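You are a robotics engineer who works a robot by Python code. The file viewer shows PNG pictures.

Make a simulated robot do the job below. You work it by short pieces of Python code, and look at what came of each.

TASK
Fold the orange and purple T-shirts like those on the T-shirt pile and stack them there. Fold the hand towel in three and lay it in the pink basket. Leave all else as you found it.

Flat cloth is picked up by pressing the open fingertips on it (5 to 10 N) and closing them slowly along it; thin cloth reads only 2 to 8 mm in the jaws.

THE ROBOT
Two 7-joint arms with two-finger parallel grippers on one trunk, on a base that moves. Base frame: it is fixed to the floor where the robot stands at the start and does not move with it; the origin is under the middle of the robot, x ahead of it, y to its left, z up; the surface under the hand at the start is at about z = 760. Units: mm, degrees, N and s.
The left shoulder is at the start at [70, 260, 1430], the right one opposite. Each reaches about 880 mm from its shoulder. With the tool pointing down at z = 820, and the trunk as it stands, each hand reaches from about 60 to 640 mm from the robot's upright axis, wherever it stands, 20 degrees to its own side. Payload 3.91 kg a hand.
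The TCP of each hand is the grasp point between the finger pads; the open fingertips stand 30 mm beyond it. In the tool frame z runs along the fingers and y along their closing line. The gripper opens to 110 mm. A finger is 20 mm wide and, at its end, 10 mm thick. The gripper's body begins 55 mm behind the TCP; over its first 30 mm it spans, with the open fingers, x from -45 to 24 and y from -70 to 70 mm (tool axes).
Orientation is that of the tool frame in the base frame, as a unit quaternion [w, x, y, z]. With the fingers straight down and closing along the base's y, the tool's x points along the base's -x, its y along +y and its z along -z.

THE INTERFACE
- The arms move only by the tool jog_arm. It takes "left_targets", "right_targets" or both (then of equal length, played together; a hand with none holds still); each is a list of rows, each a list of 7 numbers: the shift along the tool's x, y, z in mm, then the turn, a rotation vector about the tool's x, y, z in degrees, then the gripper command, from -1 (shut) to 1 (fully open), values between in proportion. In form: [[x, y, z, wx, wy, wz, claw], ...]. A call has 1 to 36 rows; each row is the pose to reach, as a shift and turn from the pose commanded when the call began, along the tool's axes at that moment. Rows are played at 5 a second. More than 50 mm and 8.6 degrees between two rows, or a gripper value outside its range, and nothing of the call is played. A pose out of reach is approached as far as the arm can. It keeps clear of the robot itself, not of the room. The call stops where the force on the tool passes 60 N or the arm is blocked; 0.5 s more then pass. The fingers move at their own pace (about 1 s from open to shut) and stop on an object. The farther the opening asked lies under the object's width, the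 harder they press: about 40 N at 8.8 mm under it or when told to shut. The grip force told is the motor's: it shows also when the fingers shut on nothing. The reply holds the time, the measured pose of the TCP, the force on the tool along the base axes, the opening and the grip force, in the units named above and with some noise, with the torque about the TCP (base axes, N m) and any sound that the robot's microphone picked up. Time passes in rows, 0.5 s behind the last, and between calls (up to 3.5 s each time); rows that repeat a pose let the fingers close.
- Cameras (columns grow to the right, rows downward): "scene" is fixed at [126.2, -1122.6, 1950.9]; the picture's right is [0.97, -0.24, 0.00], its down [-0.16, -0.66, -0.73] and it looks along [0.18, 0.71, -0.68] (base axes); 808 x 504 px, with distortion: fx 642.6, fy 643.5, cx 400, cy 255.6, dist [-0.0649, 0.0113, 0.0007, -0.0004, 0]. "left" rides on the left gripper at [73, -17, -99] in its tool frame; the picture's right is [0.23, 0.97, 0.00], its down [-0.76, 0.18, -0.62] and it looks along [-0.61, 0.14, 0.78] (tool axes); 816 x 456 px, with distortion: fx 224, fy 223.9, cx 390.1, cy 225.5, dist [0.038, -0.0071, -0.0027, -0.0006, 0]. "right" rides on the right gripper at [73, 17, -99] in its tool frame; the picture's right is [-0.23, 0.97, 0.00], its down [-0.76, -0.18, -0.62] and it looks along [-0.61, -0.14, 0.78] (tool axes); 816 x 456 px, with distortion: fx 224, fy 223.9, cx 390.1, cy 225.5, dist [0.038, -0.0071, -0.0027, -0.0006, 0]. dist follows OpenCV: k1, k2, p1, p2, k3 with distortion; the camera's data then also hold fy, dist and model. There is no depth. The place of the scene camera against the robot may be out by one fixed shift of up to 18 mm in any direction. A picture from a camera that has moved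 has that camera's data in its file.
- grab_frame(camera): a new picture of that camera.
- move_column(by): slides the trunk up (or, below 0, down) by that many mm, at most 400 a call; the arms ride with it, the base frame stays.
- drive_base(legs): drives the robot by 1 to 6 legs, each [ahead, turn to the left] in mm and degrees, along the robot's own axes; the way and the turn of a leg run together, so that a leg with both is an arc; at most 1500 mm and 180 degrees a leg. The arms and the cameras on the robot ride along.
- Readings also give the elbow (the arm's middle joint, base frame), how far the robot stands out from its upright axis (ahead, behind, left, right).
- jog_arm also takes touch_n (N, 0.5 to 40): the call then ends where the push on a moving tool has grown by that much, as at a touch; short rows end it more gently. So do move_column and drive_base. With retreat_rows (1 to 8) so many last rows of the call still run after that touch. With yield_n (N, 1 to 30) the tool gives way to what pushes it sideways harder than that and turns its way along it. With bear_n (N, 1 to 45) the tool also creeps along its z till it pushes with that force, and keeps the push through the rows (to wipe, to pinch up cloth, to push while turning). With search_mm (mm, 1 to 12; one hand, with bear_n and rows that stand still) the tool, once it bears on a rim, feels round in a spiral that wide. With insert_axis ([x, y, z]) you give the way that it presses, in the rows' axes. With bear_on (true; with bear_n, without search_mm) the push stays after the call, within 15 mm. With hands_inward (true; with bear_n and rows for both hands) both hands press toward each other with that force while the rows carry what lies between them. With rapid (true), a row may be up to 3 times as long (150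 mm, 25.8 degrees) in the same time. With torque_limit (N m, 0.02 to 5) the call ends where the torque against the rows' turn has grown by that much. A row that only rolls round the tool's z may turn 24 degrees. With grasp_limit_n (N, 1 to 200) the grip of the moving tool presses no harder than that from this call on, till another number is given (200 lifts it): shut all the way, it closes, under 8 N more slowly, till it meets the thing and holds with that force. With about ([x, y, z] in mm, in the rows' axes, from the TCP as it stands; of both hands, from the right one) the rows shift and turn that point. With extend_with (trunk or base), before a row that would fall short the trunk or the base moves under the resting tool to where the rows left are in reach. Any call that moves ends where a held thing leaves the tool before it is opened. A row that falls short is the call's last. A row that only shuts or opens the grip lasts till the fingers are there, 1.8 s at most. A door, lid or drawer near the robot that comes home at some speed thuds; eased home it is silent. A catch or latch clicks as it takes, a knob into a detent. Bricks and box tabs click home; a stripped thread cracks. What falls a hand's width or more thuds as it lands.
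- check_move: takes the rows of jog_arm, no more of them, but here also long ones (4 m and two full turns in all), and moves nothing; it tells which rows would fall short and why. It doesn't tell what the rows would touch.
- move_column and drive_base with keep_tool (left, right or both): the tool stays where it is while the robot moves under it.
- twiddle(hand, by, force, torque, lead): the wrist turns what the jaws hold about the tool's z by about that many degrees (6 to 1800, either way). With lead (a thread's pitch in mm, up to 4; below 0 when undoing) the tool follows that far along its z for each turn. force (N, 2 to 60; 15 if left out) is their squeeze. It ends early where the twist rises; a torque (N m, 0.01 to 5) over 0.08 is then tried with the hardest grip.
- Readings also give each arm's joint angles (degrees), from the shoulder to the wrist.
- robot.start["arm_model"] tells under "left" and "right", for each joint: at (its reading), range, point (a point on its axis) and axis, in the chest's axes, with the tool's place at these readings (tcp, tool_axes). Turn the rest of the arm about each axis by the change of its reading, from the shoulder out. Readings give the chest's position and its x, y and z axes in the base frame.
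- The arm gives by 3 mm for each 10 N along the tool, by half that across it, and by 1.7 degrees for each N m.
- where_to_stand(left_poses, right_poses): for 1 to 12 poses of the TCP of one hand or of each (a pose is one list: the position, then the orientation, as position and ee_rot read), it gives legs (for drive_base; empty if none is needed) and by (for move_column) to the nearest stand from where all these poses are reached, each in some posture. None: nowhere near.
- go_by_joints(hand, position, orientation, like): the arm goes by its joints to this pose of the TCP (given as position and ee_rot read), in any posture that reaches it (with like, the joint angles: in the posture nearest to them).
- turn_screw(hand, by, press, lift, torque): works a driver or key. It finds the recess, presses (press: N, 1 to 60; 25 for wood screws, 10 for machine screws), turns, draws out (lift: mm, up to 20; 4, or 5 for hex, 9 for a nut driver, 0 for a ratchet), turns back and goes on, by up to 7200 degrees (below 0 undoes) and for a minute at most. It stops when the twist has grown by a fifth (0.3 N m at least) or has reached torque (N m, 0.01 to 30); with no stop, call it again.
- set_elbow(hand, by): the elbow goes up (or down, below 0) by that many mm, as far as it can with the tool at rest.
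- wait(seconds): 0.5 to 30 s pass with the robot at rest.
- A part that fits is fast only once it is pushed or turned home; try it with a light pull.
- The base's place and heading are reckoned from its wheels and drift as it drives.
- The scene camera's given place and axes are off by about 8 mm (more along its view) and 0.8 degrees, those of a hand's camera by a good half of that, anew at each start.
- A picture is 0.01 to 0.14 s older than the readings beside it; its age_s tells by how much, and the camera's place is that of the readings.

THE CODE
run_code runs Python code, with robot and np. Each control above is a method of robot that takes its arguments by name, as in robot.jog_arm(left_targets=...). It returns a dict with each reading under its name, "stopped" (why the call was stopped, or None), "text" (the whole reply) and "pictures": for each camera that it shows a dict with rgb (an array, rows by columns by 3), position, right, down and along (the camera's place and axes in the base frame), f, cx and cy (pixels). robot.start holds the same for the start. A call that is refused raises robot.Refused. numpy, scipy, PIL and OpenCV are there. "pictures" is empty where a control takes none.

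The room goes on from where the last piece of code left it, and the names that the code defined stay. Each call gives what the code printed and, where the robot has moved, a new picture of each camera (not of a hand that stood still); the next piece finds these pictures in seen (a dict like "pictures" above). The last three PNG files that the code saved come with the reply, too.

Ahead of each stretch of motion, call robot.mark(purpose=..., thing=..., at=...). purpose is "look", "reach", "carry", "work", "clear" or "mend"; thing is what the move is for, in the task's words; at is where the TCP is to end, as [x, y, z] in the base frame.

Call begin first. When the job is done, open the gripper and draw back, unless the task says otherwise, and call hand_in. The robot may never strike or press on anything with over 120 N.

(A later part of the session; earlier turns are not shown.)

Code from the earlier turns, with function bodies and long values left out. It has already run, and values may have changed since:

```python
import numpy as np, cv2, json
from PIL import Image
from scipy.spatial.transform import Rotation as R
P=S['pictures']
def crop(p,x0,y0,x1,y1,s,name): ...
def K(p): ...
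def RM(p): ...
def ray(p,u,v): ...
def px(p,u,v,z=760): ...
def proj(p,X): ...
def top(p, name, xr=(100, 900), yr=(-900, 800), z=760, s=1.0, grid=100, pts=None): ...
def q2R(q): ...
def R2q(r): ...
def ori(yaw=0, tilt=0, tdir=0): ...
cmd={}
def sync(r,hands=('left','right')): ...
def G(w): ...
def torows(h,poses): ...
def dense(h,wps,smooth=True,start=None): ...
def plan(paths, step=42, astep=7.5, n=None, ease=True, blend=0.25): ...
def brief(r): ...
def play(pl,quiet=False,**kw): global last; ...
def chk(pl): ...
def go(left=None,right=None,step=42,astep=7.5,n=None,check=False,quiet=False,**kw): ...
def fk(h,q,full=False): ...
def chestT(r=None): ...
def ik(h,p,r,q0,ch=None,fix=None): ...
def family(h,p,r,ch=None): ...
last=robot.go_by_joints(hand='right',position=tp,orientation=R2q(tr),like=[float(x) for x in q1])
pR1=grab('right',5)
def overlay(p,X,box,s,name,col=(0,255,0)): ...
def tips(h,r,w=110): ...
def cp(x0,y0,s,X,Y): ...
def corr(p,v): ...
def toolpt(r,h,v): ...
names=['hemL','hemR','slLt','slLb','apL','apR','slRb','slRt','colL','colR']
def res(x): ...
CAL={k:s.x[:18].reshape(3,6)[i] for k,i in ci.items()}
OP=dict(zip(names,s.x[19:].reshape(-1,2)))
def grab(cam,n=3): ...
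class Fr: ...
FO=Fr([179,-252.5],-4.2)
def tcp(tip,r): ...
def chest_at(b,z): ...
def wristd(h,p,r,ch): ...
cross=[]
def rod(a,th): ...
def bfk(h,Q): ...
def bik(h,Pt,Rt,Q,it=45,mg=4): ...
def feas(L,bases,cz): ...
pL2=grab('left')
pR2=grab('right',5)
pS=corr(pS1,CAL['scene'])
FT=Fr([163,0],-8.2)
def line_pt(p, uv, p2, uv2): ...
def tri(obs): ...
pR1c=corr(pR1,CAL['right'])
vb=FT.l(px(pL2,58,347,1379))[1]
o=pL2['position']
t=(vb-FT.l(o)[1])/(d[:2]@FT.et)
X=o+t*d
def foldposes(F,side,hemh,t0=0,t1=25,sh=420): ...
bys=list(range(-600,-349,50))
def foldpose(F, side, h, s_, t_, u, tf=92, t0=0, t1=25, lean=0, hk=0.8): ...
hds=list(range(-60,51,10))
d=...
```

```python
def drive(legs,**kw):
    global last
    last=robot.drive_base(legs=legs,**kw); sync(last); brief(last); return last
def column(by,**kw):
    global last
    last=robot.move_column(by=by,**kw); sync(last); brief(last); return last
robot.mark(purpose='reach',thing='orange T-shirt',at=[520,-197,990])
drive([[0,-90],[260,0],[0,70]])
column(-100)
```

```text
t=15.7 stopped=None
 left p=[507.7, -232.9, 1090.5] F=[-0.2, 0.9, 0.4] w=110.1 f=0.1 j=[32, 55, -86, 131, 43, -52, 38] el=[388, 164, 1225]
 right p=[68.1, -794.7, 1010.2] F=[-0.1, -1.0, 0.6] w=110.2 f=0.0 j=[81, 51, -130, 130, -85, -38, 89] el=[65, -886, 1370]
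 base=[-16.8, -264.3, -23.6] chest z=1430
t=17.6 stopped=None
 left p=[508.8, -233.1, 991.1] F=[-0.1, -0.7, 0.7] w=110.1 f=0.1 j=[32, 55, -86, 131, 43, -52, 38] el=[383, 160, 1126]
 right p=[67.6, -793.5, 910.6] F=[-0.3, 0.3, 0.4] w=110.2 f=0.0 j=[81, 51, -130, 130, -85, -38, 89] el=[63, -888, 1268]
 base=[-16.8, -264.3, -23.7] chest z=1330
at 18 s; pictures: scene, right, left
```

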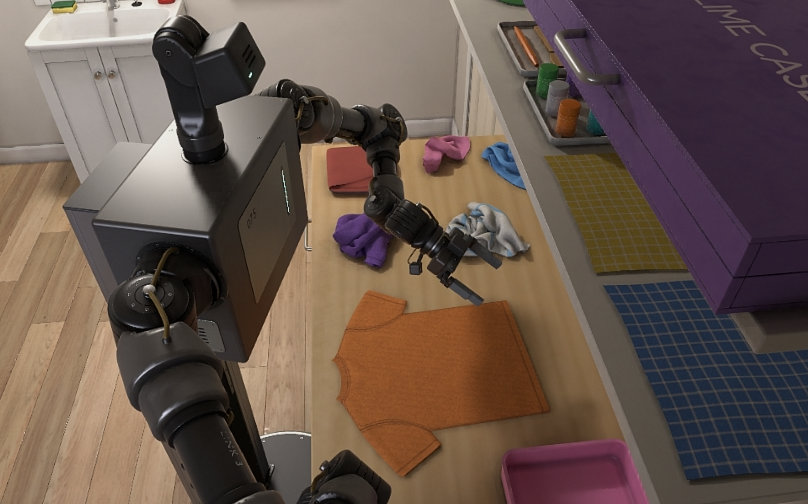

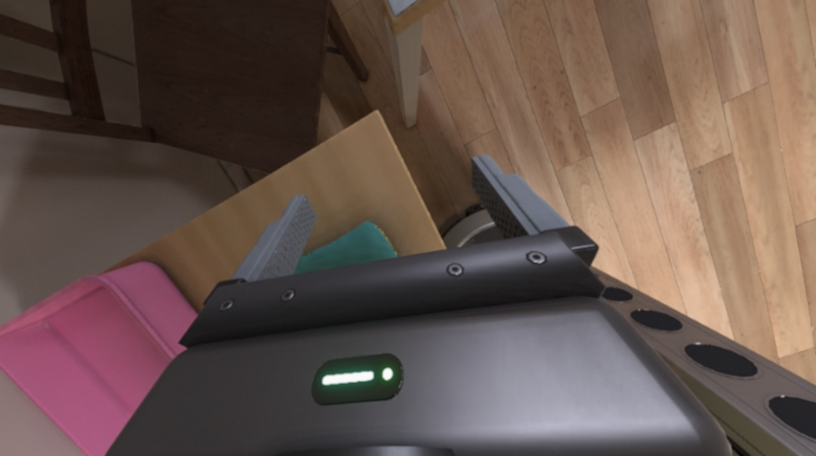

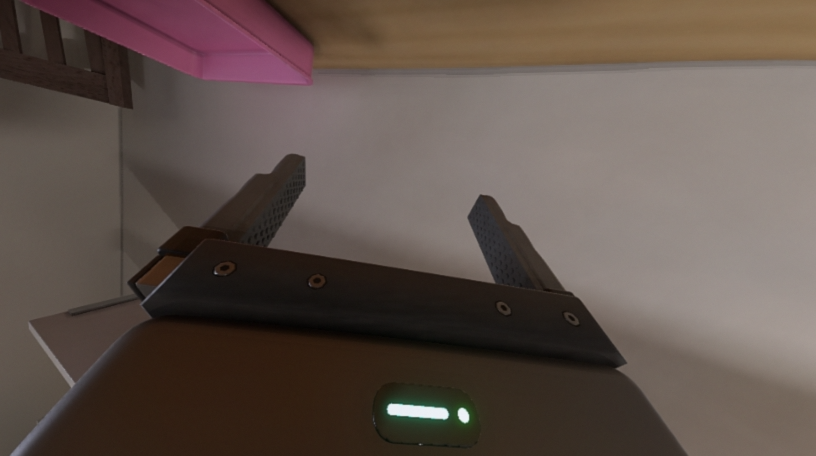

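```python
def T(tip,r,w=None): return (tcp(tip,r),r,None if w is None else G(w))
rL=ori(FO.a-90); rR=ori(FO.a+90+15)
Lw=[T(FO.w(420,-154,850),rL,32)]; Rw=[T(FO.w(135,-230,850),rR,34)]
go(left=Lw,right=Rw,check=True)
def arc(F,side,h,s_,t_,us,dyaw=0,**kw):
    out=[]
    for u in us:
        _,p,r=foldpose(F,side,h,s_,t_,u,**kw); tip=p+r.apply([0,0,30]); r=r*R.from_euler('z',-dyaw,degrees=True); out.append(T(tip,r))
    return out
us=np.linspace(0,1,11)
pl={'left':[(a,b,-1) for a,b,_ in Lw+arc(FO,-1,'left',420,154,us,lean=15)],'right':[(a,b,-1) for a,b,_ in Rw+arc(FO,-1,'right',135,230,us,dyaw=15,t1=15)]}
chk(pl);
```

```text
every row is in reach
right hand would fall short: row 8, 9, 10, 11, 12 (row 8: joint 2, 5 at its end (1 is at the shoulder); short by 8.0 mm and 1.0 degrees; no clear posture reaches the last pose from here; with extend_with the robot looks for a place from which the rows are in reach)
at 18 s; pictures: scene
```

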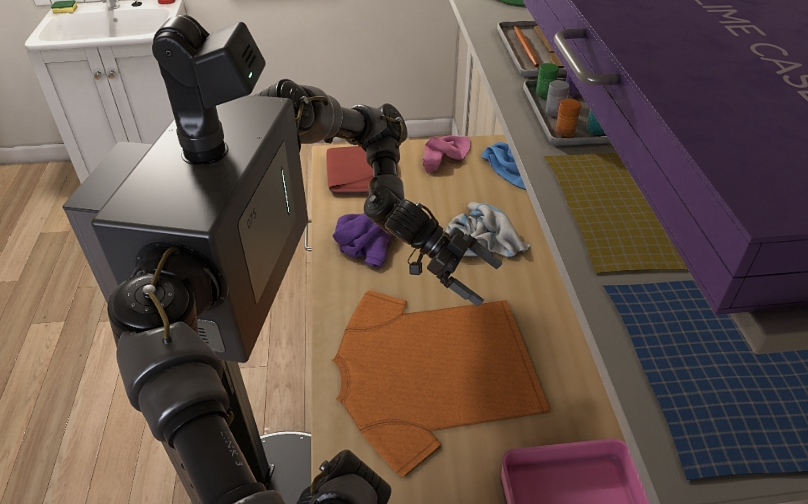

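```python
robot.mark(purpose='reach',thing='orange T-shirt',at=[float(x) for x in Lw[0][0]])
go(left=Lw,right=Rw)
pL=grab('left'); pR=grab('right'); pSn=grab('scene')
opts=[OP[n] for n in names]
top(pL,'a.png',xr=(350,750),yr=(-650,-250),z=762,s=2,grid=50,pts=opts)
top(pR,'b.png',xr=(100,500),yr=(-650,-250),z=762,s=2,grid=50,pts=opts);
```

```text
t=20.6 stopped=None
 left p=[586.1, -437.9, 880.2] F=[-0.3, 0.2, -0.4] w=31.8 f=0.0 j=[76, -6, -109, 34, -68, 7, 62] el=[454, -258, 1231]
 right p=[297.4, -490.5, 878.2] F=[-0.1, 0.0, 0.0] w=33.7 f=0.1 j=[80, 7, -120, 108, -63, -18, 65] el=[274, -700, 1253]
 base=[-16.8, -264.3, -23.7] chest z=1329
 left joints allow a turn about the tool's z of: [260.0, -270.0] | right joints allow a turn about the tool's z of: [110.0, -240.0]
at 21 s; pictures: scene, right, left, a.png, b.png
```

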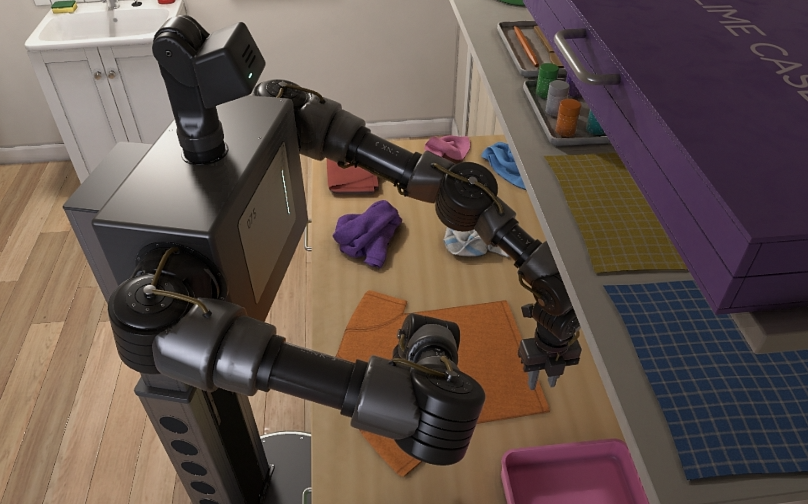

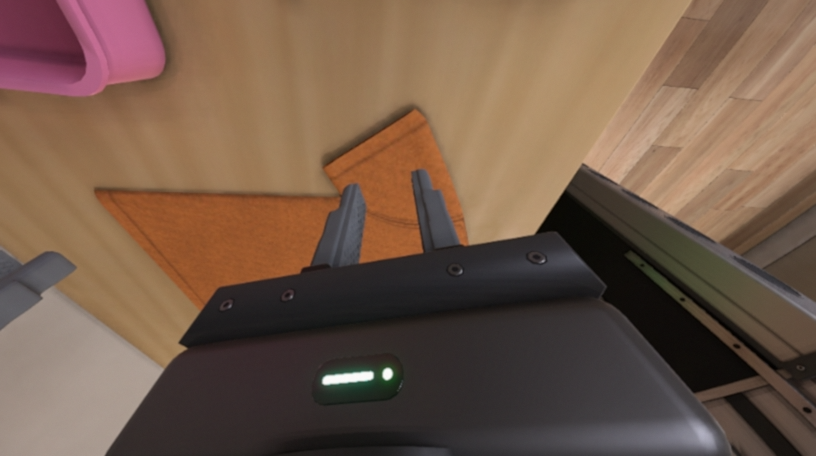

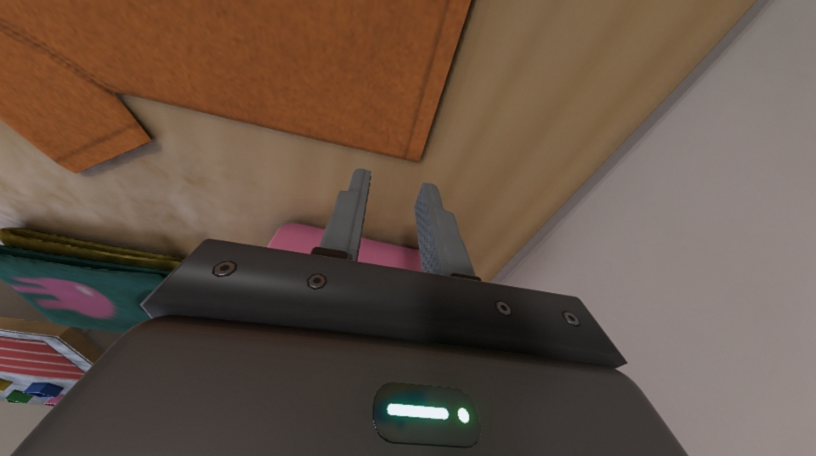

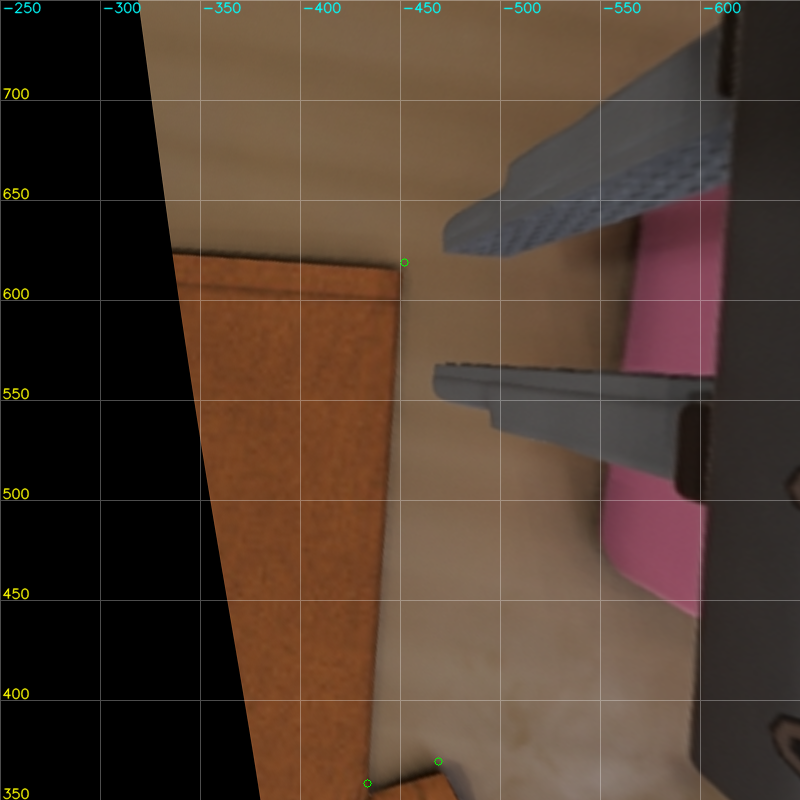

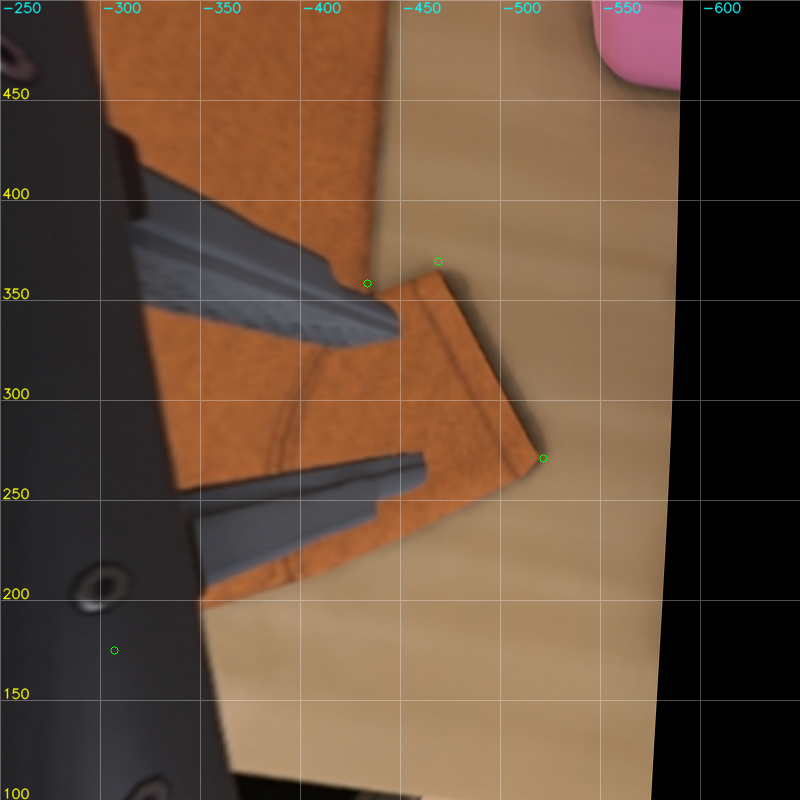

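```python
FO=Fr([176,-251.5],-4.2)
rR=ori(FO.a+90+20)
Lg=T(FO.w(423,-155,767),rL,32); Rg=T(FO.w(135,-230,767),rR,34)
robot.mark(purpose='reach',thing='orange T-shirt',at=[float(x) for x in Lg[0]])
go(left=[Lg],right=[Rg],step=35,quiet=True)
def pinch(hands,n_press=4,n_close=6,force=7,shift=None,hold=2,wend=0):
    pl={}
    for h in hands:
        p,r,g=cmd[h]; sh=np.zeros(3) if not shift or h not in shift else np.array(shift[h],float)
        L=[(p,r,g)]*n_press
        for i in range(1,n_close+1): L.append((p+sh*i/n_close,r,g+(G(wend)-g)*i/n_close))
        L+= [L[-1]]*hold
        pl[h]=L
    return play(pl,bear_n=force)
pinch(['left','right'])
```

```text
t=27.0 stopped=None
 left p=[586.9, -437.5, 792.7] F=[0.3, 0.0, 5.9] w=1.3 f=39.1 j=[52, -8, -25, 18, -36, -64, -15] el=[410, -244, 1124]
 right p=[294.4, -491.8, 792.4] F=[-0.2, -0.5, 8.5] w=3.3 f=40.0 j=[70, 6, -124, 96, -55, -23, 49] el=[258, -688, 1188]
 base=[-16.8, -264.3, -23.7] chest z=1330
 left joints allow a turn about the tool's z of: [160.0, -160.0] | right joints allow a turn about the tool's z of: [140.0, -230.0]
at 27 s; pictures: scene, right, left
```

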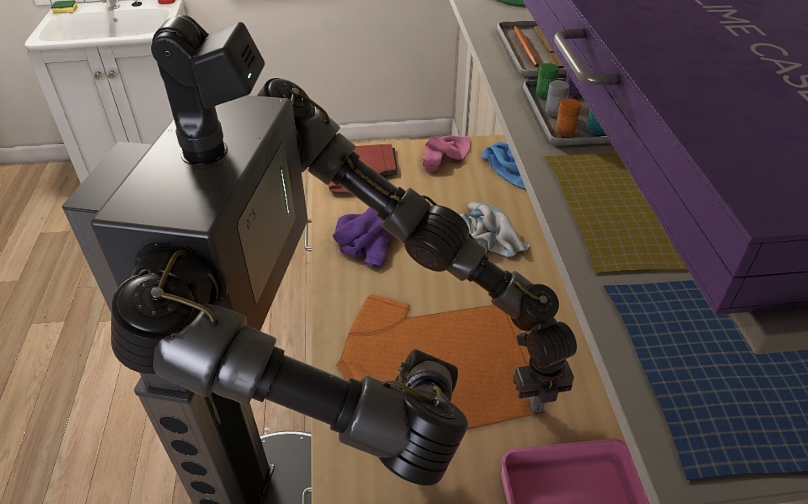

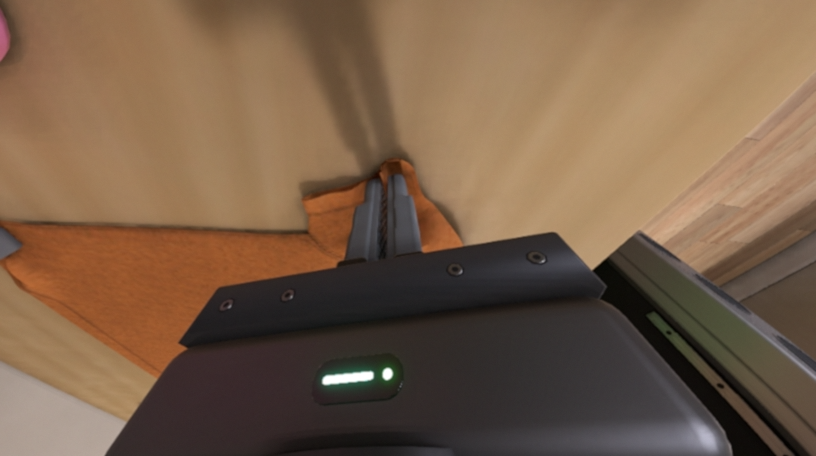

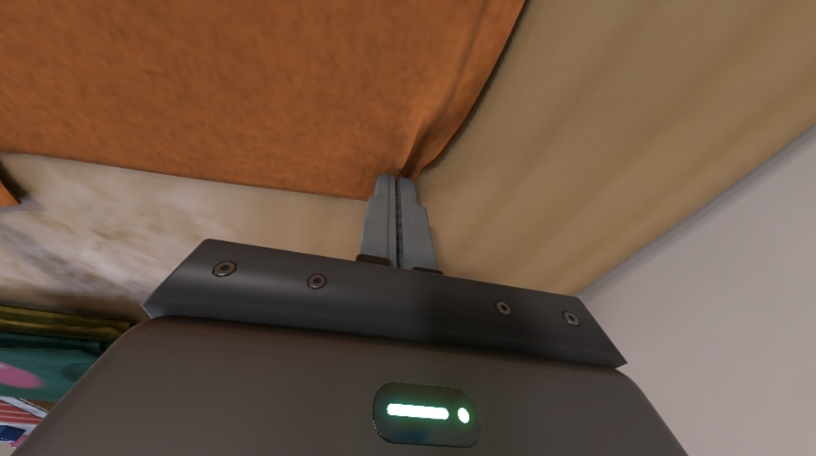

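```python
pL=grab('left'); pR=grab('right'); pSn=grab('scene')
top(pSn,'a.png',xr=(100,750),yr=(-650,100),z=762,s=1.5,grid=50,pts=opts)
crop(pL,320,110,480,250,6,'b.png')
```

```text
at 27 s; pictures: a.png, b.png
```

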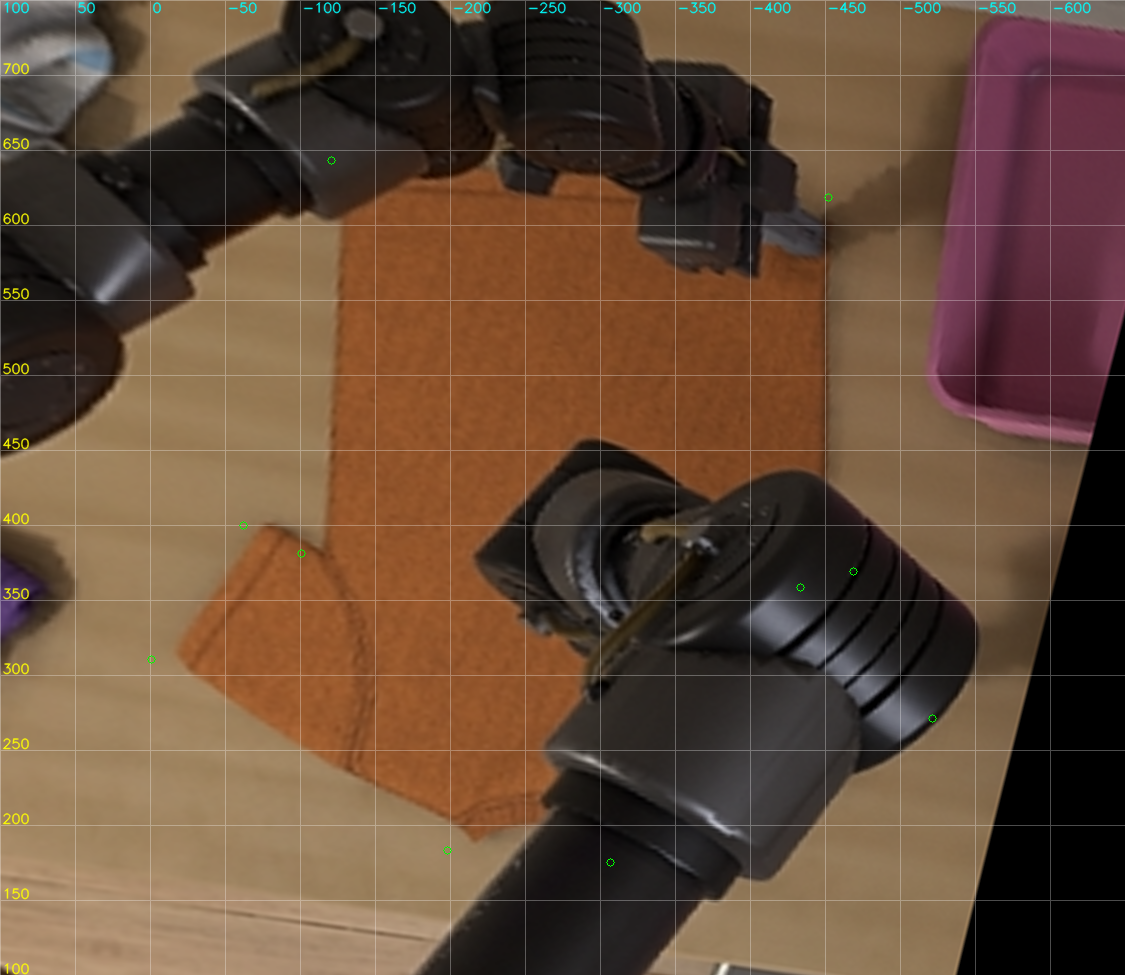

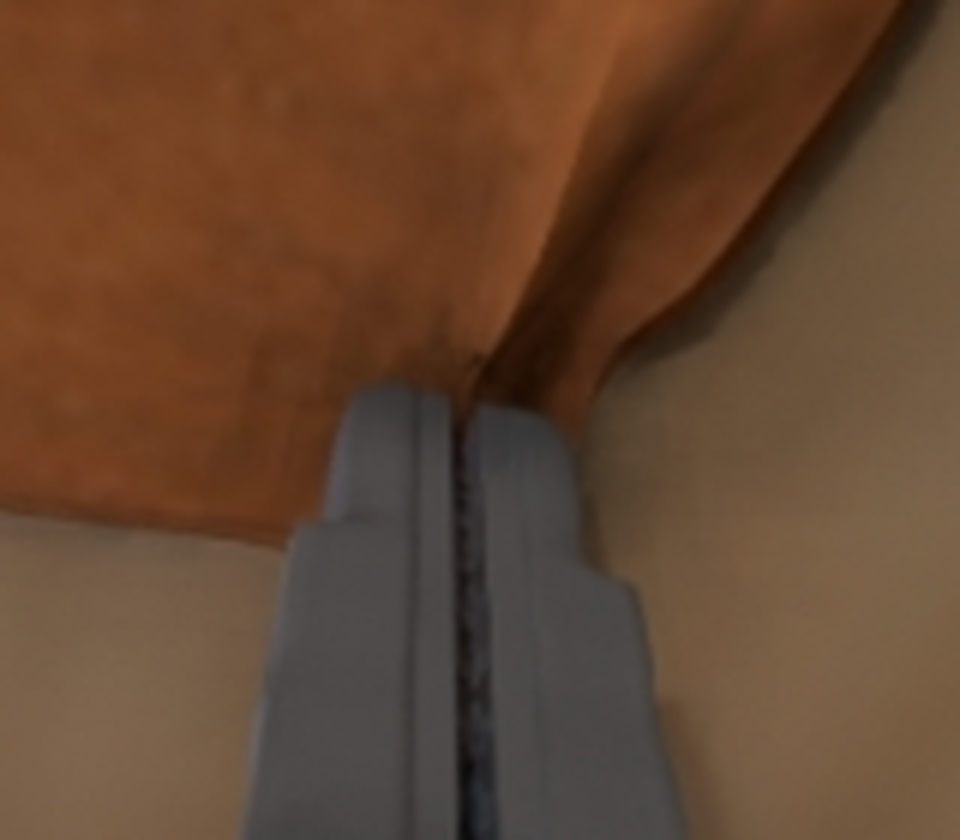

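```python
FO=Fr([187.5,-271],-2.6)
def tipof(h): p,r,_=cmd[h]; return p+r.apply([0,0,30])
def foldarc(F,h,side,tf,s1,Rr,z1,t1,lean,us,hk=0.78,start=None,dyaw=0):
    tip0,r0=start
    s0,t0=F.l(tip0); R0_=side*t0-tf; out=[]
    for u in us:
        k=min(1,u/0.35); rad=R0_+(Rr-R0_)*k; s_=s0+(s1-s0)*k; th=np.pi*u
        tip=F.w(s_,side*(tf+rad*np.cos(th)),tip0[2]+hk*rad*np.sin(th)+(z1-tip0[2])*u)
        rr=R.from_rotvec(np.radians(lean*min(1,2*u))*np.r_[-F.et,0])*R.from_rotvec(np.radians(t1*u)*side*np.r_[F.es,0])*R.from_euler('z',dyaw*u,degrees=True)*r0
        out.append((tcp(tip,rr),rr,-1))
    return out
stL=(tipof('left'),cmd['left'][1]); stR=(tipof('right'),cmd['right'][1])
def fold1(us): return {'left':foldarc(FO,'left',-1,93,409,62,778,30,15,us,start=stL),'right':foldarc(FO,'right',-1,93,138,122,777,18,0,us,start=stR)}
pl=fold1([.02,.07,.14,.21,.28,.35,.41,.45])
print(np.round(pl['left'][-1][1].apply([0,0,1]),2))
r=chk(pl)
if 'short' not in r['text']:
    robot.mark(purpose='work',thing='orange T-shirt',at=[float(x) for x in pl['right'][-1][0]])
    play(pl)
```

```text
[ 0.22 -0.24 -0.95]
every row is in reach
t=29.1 stopped=None
 left p=[583.5, -385.0, 841.8] F=[-0.1, 0.3, 0.2] w=1.3 f=39.0 j=[33, 7, -22, 70, -63, -68, 11] el=[374, -115, 1030]
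 right p=[317.2, -384.5, 889.4] F=[0.6, 0.4, -0.4] w=3.1 f=39.5 j=[81, -16, -120, 96, -72, -11, 74] el=[313, -555, 1258]
 base=[-16.8, -264.3, -23.7] chest z=1329
 left joints allow a turn about the tool's z of: [260.0, -170.0] | right joints allow a turn about the tool's z of: [100.0, -250.0]
at 29 s; pictures: scene, right, left
```

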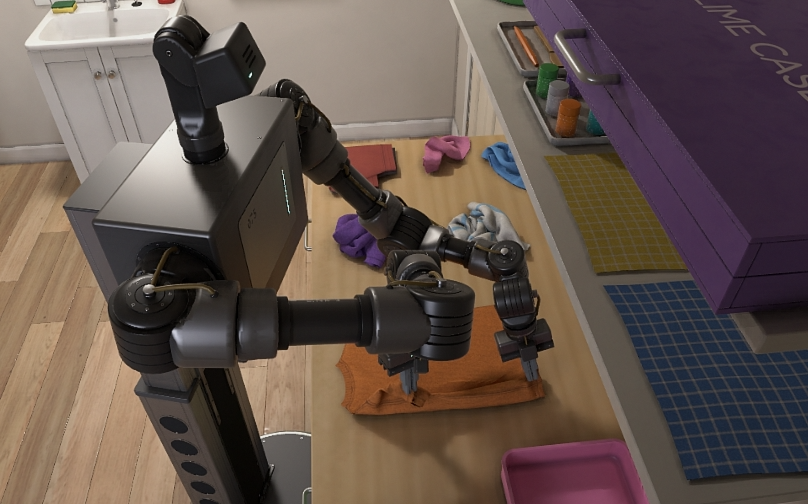

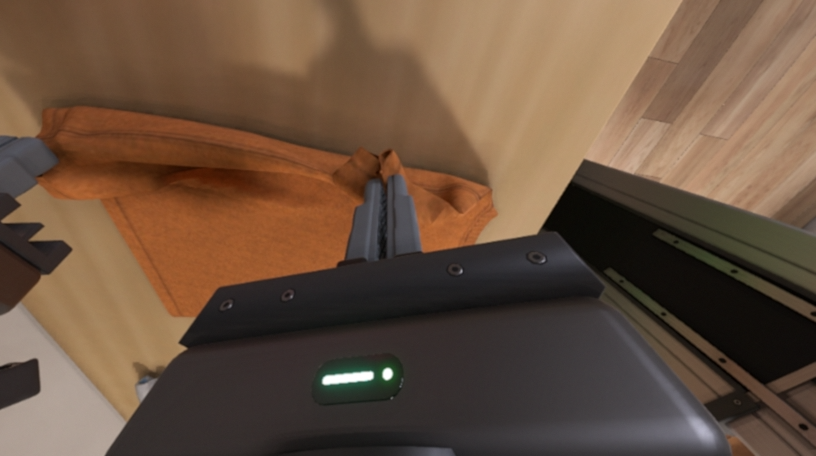

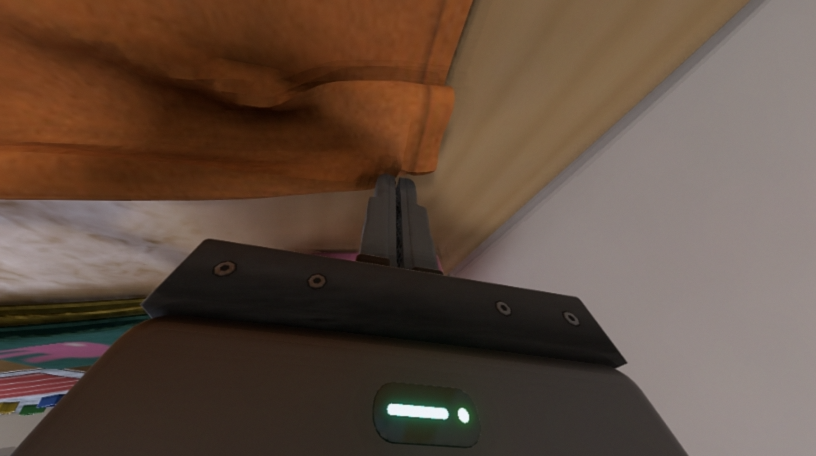

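```python
pL=grab('left'); pR=grab('right'); pSn=grab('scene')
crop(pR,20,80,520,330,3,'a.png')
crop(pSn,320,330,570,430,6,'b.png')
crop(pL,100,0,500,220,3,'c.png')
```

```text
at 30 s; pictures: a.png, b.png, c.png
```

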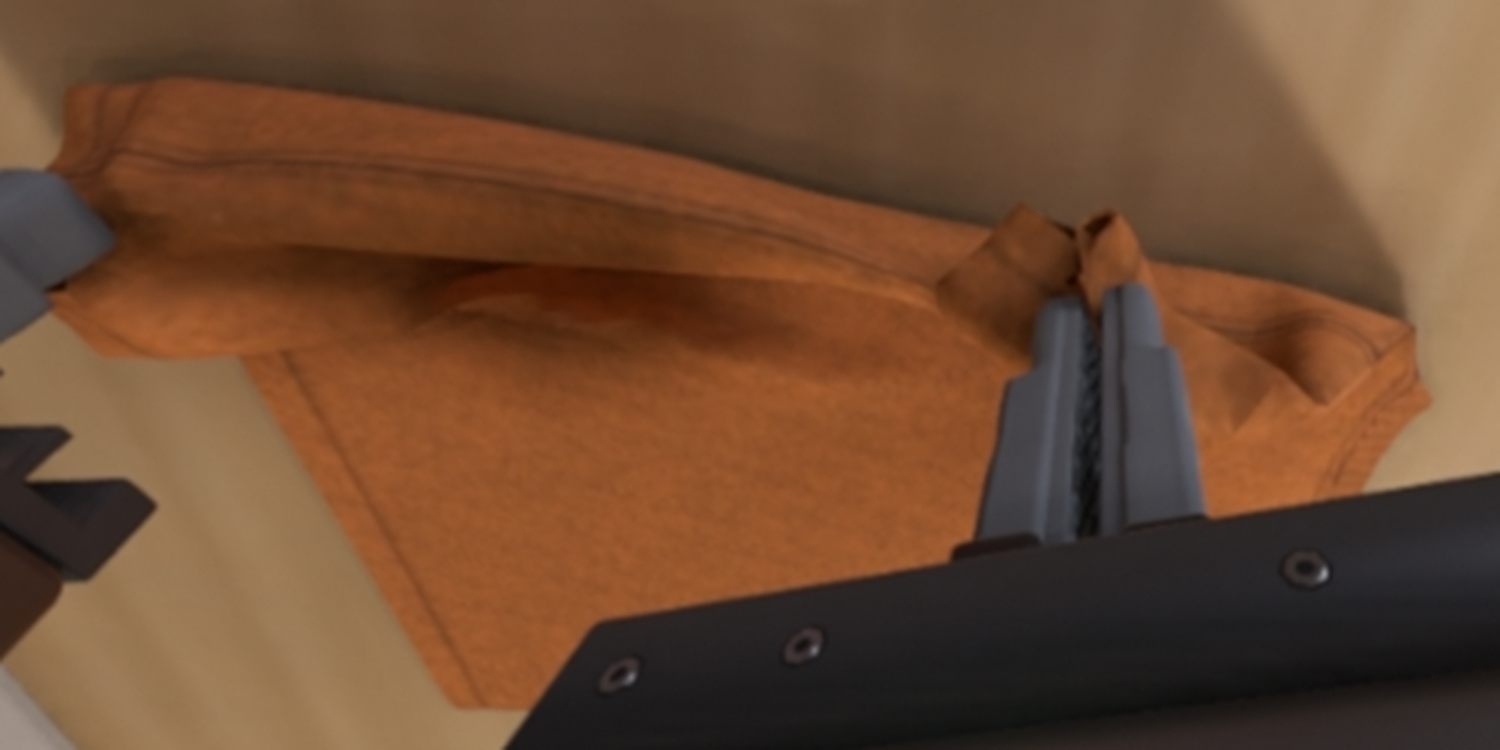

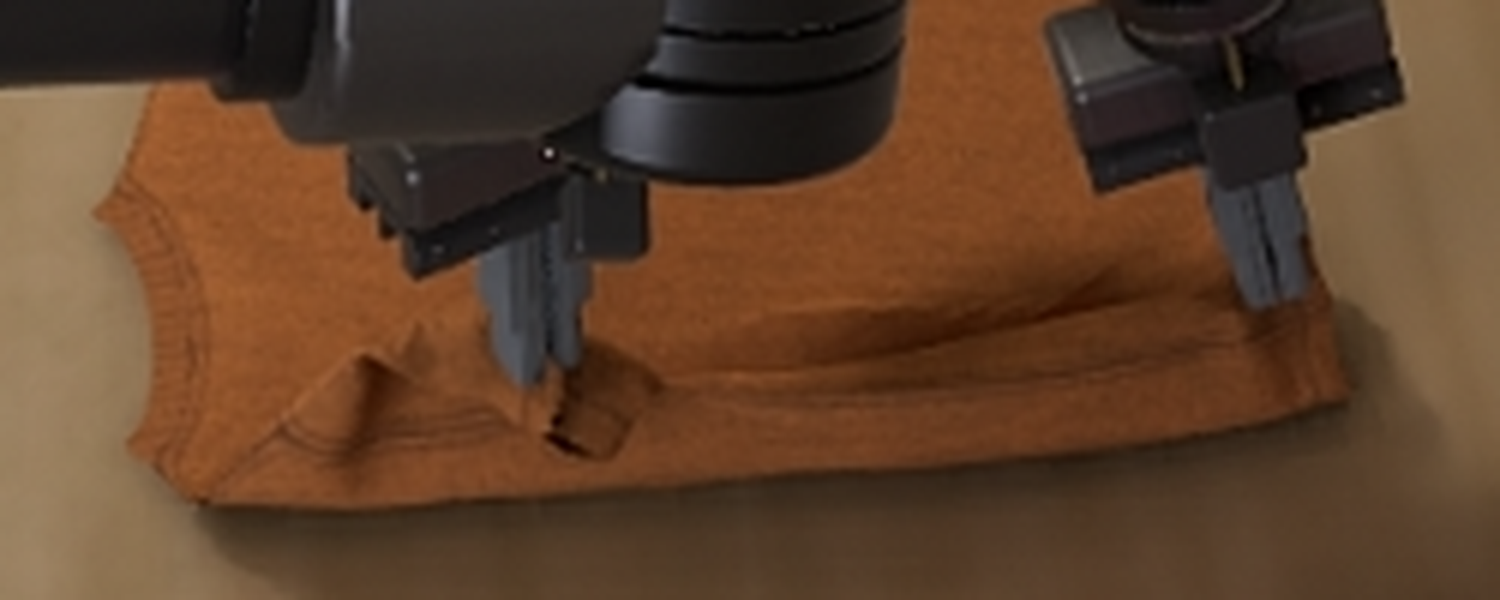

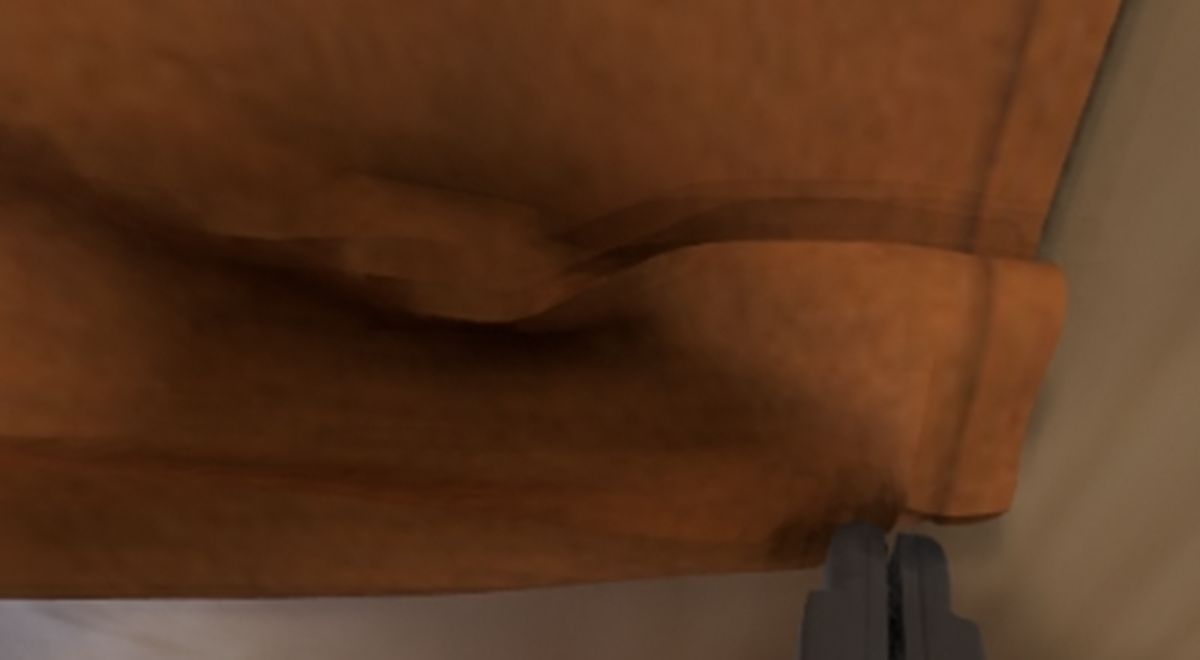

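```python
def drive_keep(legs,keep='both'):
    global last
    old=dict(cmd)
    last=robot.drive_base(legs=legs,keep_tool=keep); sync(last); brief(last)
    for h in old: print(h,'moved',np.round(cmd[h][0]-old[h][0],1),round(np.degrees((cmd[h][1].inv()*old[h][1]).magnitude()),1))
    return last
drive_keep([[0,17]])
def fold1b(us):
    L=[foldarc(FO,'left',-1,93,409,62+16*min(1,(u-.45)/.4),780,30,15,[u],start=stL)[0] for u in us]
    return {'left':L,'right':foldarc(FO,'right',-1,93,138,122,779,18,0,us,start=stR)}
pl=fold1b([.5,.58,.66,.74,.82,.9,.96,1.0])
r=chk(pl)
if 'short' not in r['text']:
    robot.mark(purpose='work',thing='orange T-shirt',at=[float(x) for x in pl['right'][-1][0]])
    play(pl)
```

```text
t=33.1 stopped=None
 left p=[584.2, -375.6, 842.4] F=[-0.8, -0.3, 0.2] w=1.3 f=38.7 j=[45, -9, -40, 45, -46, -58, -6] el=[352, -121, 1087]
 right p=[319.7, -379.2, 888.7] F=[0.0, 0.7, 0.1] w=3.1 f=39.7 j=[81, -1, -121, 112, -72, -17, 90] el=[401, -537, 1256]
 base=[-15.1, -263.0, -5.5] chest z=1330
left moved [-0.7  9.2 -3.3] 1.1
right moved [-0.8  5.8 -4. ] 1.0
right hand would fall short: row 6, 7, 8 (row 6: the arm would meet the robot's body; short by 5.0 mm and 0.0 degrees; the last pose is in reach with the trunk moved by -300.0 mm; with extend_with the robot looks for a place from which the rows are in reach)
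at 33 s; pictures: scene, right, left
```

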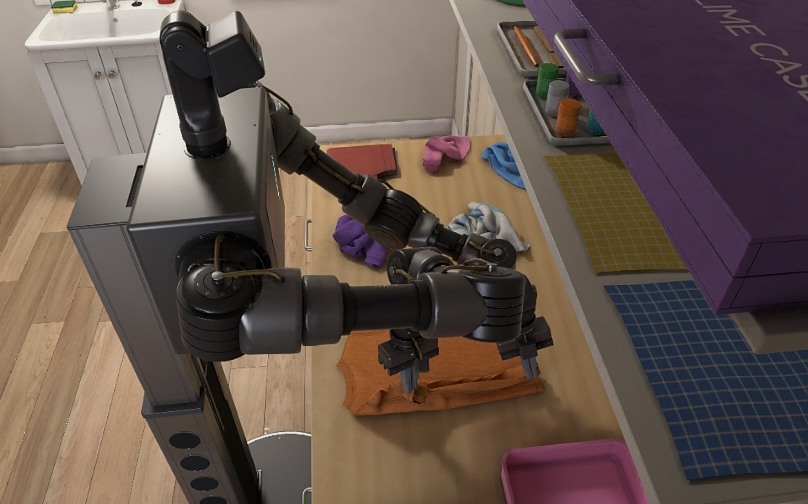

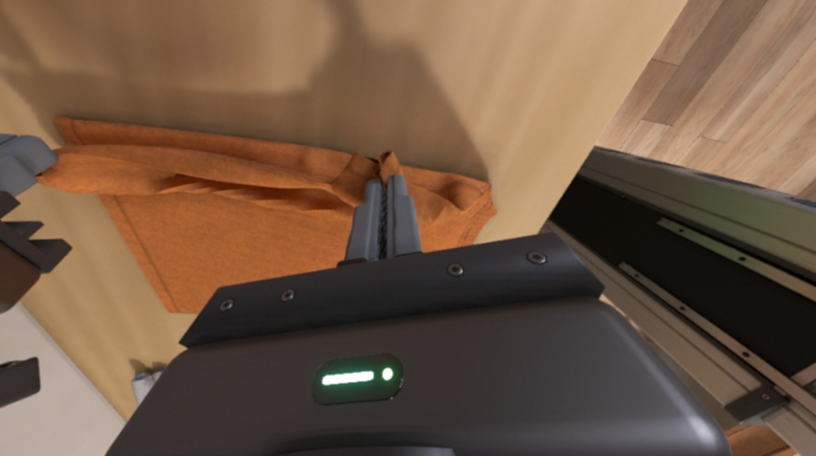

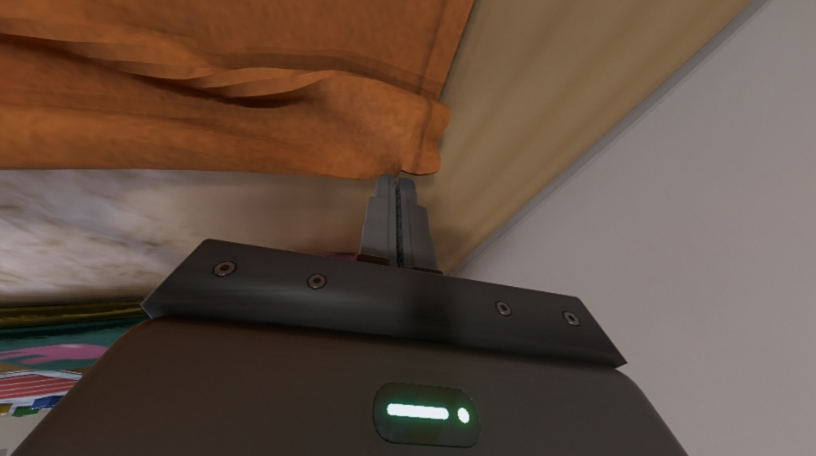

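```python
def fold1b(us,tR,tL=30,lean=15):
    L=[foldarc(FO,'left',-1,93,409,62+16*min(1,(u-.45)/.4),780,tL,lean,[u],start=stL)[0] for u in us]
    Rr=[foldarc(FO,'right',-1,93,138,122,779,(8+(tR-8)*(u-.45)/.55)/u,0,[u],start=stR)[0] for u in us]
    return {'left':L,'right':Rr}
us=[.52,.59,.66,.74,.82,.9,.96,1.0]
for a in ((8,30,15),(0,30,15),(8,40,25),(-8,35,20)):
    print(a); chk(fold1b(us,*a))
```

```text
(8, 30, 15)
every row is in reach
(0, 30, 15)
every row is in reach
(8, 40, 25)
every row is in reach
(-8, 35, 20)
every row is in reach
at 33 s; pictures: scene
```

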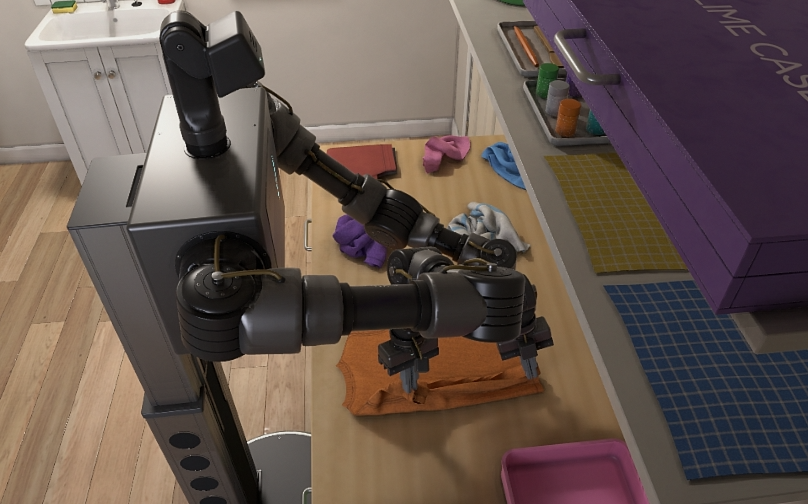

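```python
pl=fold1b(us,8,40,15)
robot.mark(purpose='work',thing='orange T-shirt',at=[float(x) for x in pl['right'][-1][0]])
play(pl)
def topF(p,F,name,sr=(-60,520),tr=(-300,300),z=763,s=1.6,grid=50,lines=()):
    W=int((tr[1]-tr[0])*s); H=int((sr[1]-sr[0])*s)
    Tt,Ss=np.meshgrid(tr[1]-np.arange(W)/s,sr[1]-np.arange(H)/s)
    XY=F.o+Ss.ravel()[:,None]*F.es+Tt.ravel()[:,None]*F.et
    uv=proj(p,np.c_[XY,np.full(len(XY),z)]).astype(np.float32)
    im=cv2.remap(p['rgb'],uv[:,0].reshape(H,W),uv[:,1].reshape(H,W),cv2.INTER_CUBIC)
    im=(255*(im/255.)**0.8).astype(np.uint8); ov=im.copy()
    xs=range(int(np.ceil(sr[0]/grid))*grid,sr[1]+1,grid); ys=range(int(np.ceil(tr[0]/grid))*grid,tr[1]+1,grid)
    for x in xs: r=int((sr[1]-x)*s); cv2.line(ov,(0,r),(W,r),(255,255,255),1)
    for y in ys: c=int((tr[1]-y)*s); cv2.line(ov,(c,0),(c,H),(255,255,255),1)
    for y in lines: c=int((tr[1]-y)*s); cv2.line(ov,(c,0),(c,H),(0,255,0),2)
    im=cv2.addWeighted(ov,0.25,im,0.75,0)
    for x in xs: cv2.putText(im,str(x),(2,int((sr[1]-x)*s)-2),0,0.45,(255,255,0),1,cv2.LINE_AA)
    for y in ys: cv2.putText(im,str(y),(int((tr[1]-y)*s)+2,12),0,0.45,(0,255,255),1,cv2.LINE_AA)
    if name: Image.fromarray(im).save(name)
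    return im
def views(F,cams=('scene','right','left'),name='a.png',**kw):
    global PV
    PV={c:grab(c) for c in cams}
    Image.fromarray(np.hstack([topF(PV[c],F,None,**kw) for c in cams])).save(name)
views(FO,tr=(-180,200),s=1.4,lines=(-92,92))
```

```text
t=35.3 stopped=None
 left p=[591.1, -283.8, 803.0] F=[-0.1, 0.4, -0.3] w=1.3 f=38.2 j=[38, 5, -28, 45, -54, -24, -20] el=[333, -20, 1050]
 right p=[326.5, -244.8, 807.3] F=[0.3, -0.5, 0.3] w=3.1 f=39.7 j=[68, -20, -122, 77, -70, -14, 79] el=[357, -413, 1186]
 base=[-15.1, -263.0, -5.6] chest z=1330
 left joints allow a turn about the tool's z of: [240.0, -150.0] | right joints allow a turn about the tool's z of: [100.0, -250.0]
at 35 s; pictures: scene, right, left, a.png
```

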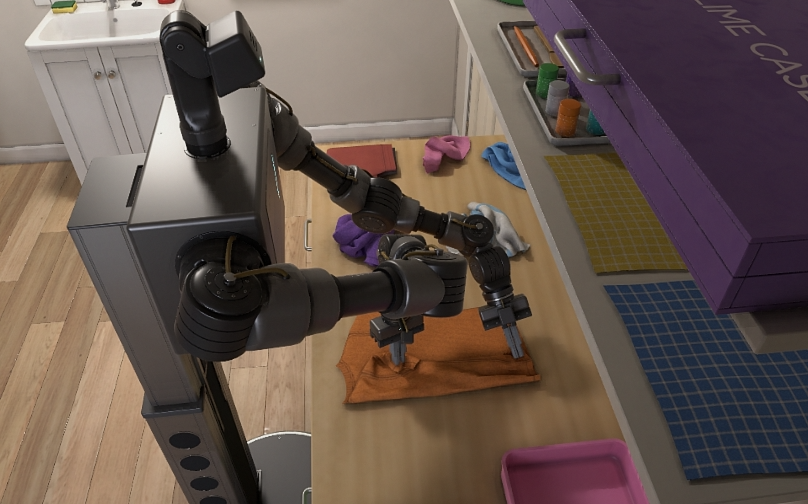

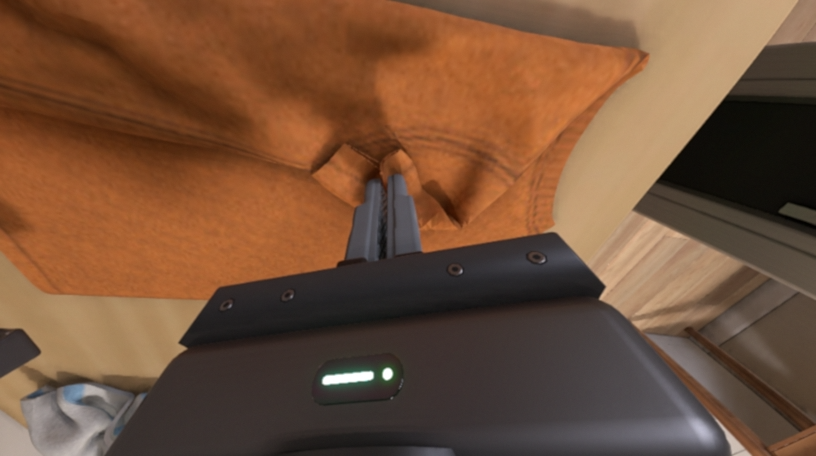

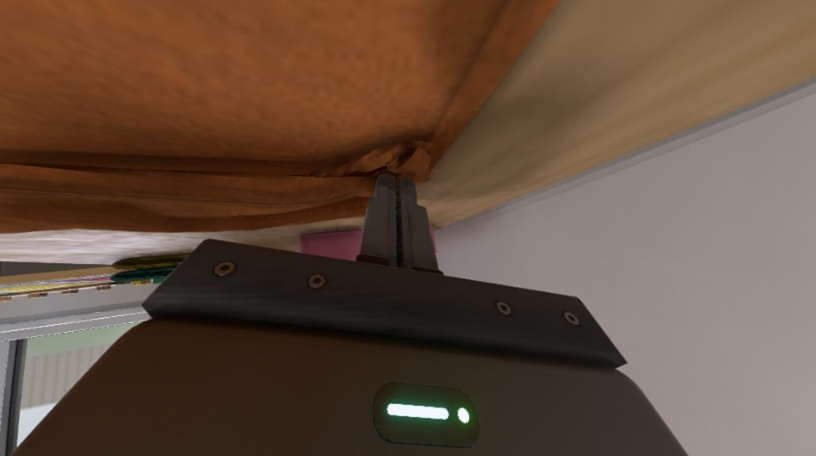

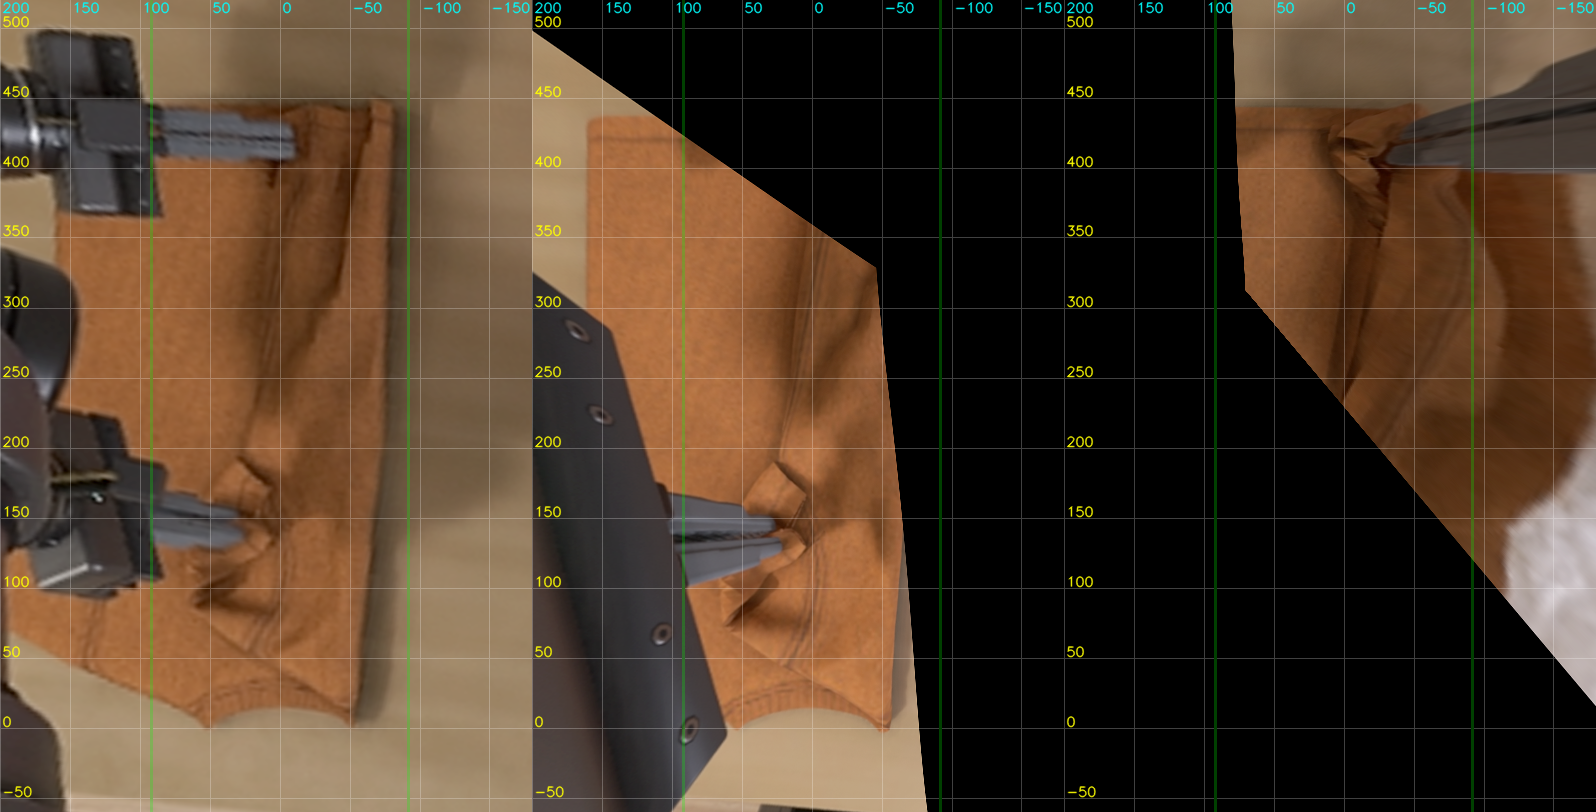

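```python
def tiltF(F,r0,a_s=0,lean=0): # a_s>0: fingertips point toward +t ; lean>0: toward +s
    return R.from_rotvec(np.radians(lean)*np.r_[-F.et,0])*R.from_rotvec(np.radians(a_s)*np.r_[F.es,0])*r0
rl=lambda a,l=15: tiltF(FO,stL[1],-a,l); rr=lambda a: tiltF(FO,stR[1],-a)
Lw=[T(FO.w(409,-45,812),rl(36)),T(FO.w(409,-85,822),rl(32)),T(FO.w(409,-112,812),rl(28))]
Rw=[T(FO.w(130,-25,835),rr(12)),T(FO.w(125,-85,850),rr(20)),T(FO.w(122,-135,835),rr(28))]
r=go(left=Lw,right=Rw,step=30,check=True)
if 'short' not in r['text']:
    robot.mark(purpose='mend',thing='orange T-shirt',at=[float(x) for x in Rw[-1][0]])
    go(left=Lw,right=Rw,step=30)
    views(FO,tr=(-180,200),s=1.4,lines=(-92,92))
```

```text
every row is in reach
t=37.4 stopped=None
 left p=[586.3, -387.4, 837.3] F=[-0.2, 0.4, -1.5] w=1.3 f=39.1 j=[42, -6, -36, 46, -46, -43, -12] el=[339, -97, 1070]
 right p=[306.5, -399.1, 860.4] F=[-0.4, 0.2, -0.3] w=3.1 f=39.7 j=[78, -15, -131, 99, -80, -6, 96] el=[383, -447, 1235]
 base=[-15.1, -263.0, -5.6] chest z=1329
 left joints allow a turn about the tool's z of: [250.0, -60.0] | right joints allow a turn about the tool's z of: [70.0, -270.0]
at 38 s; pictures: scene, right, left, a.png
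```

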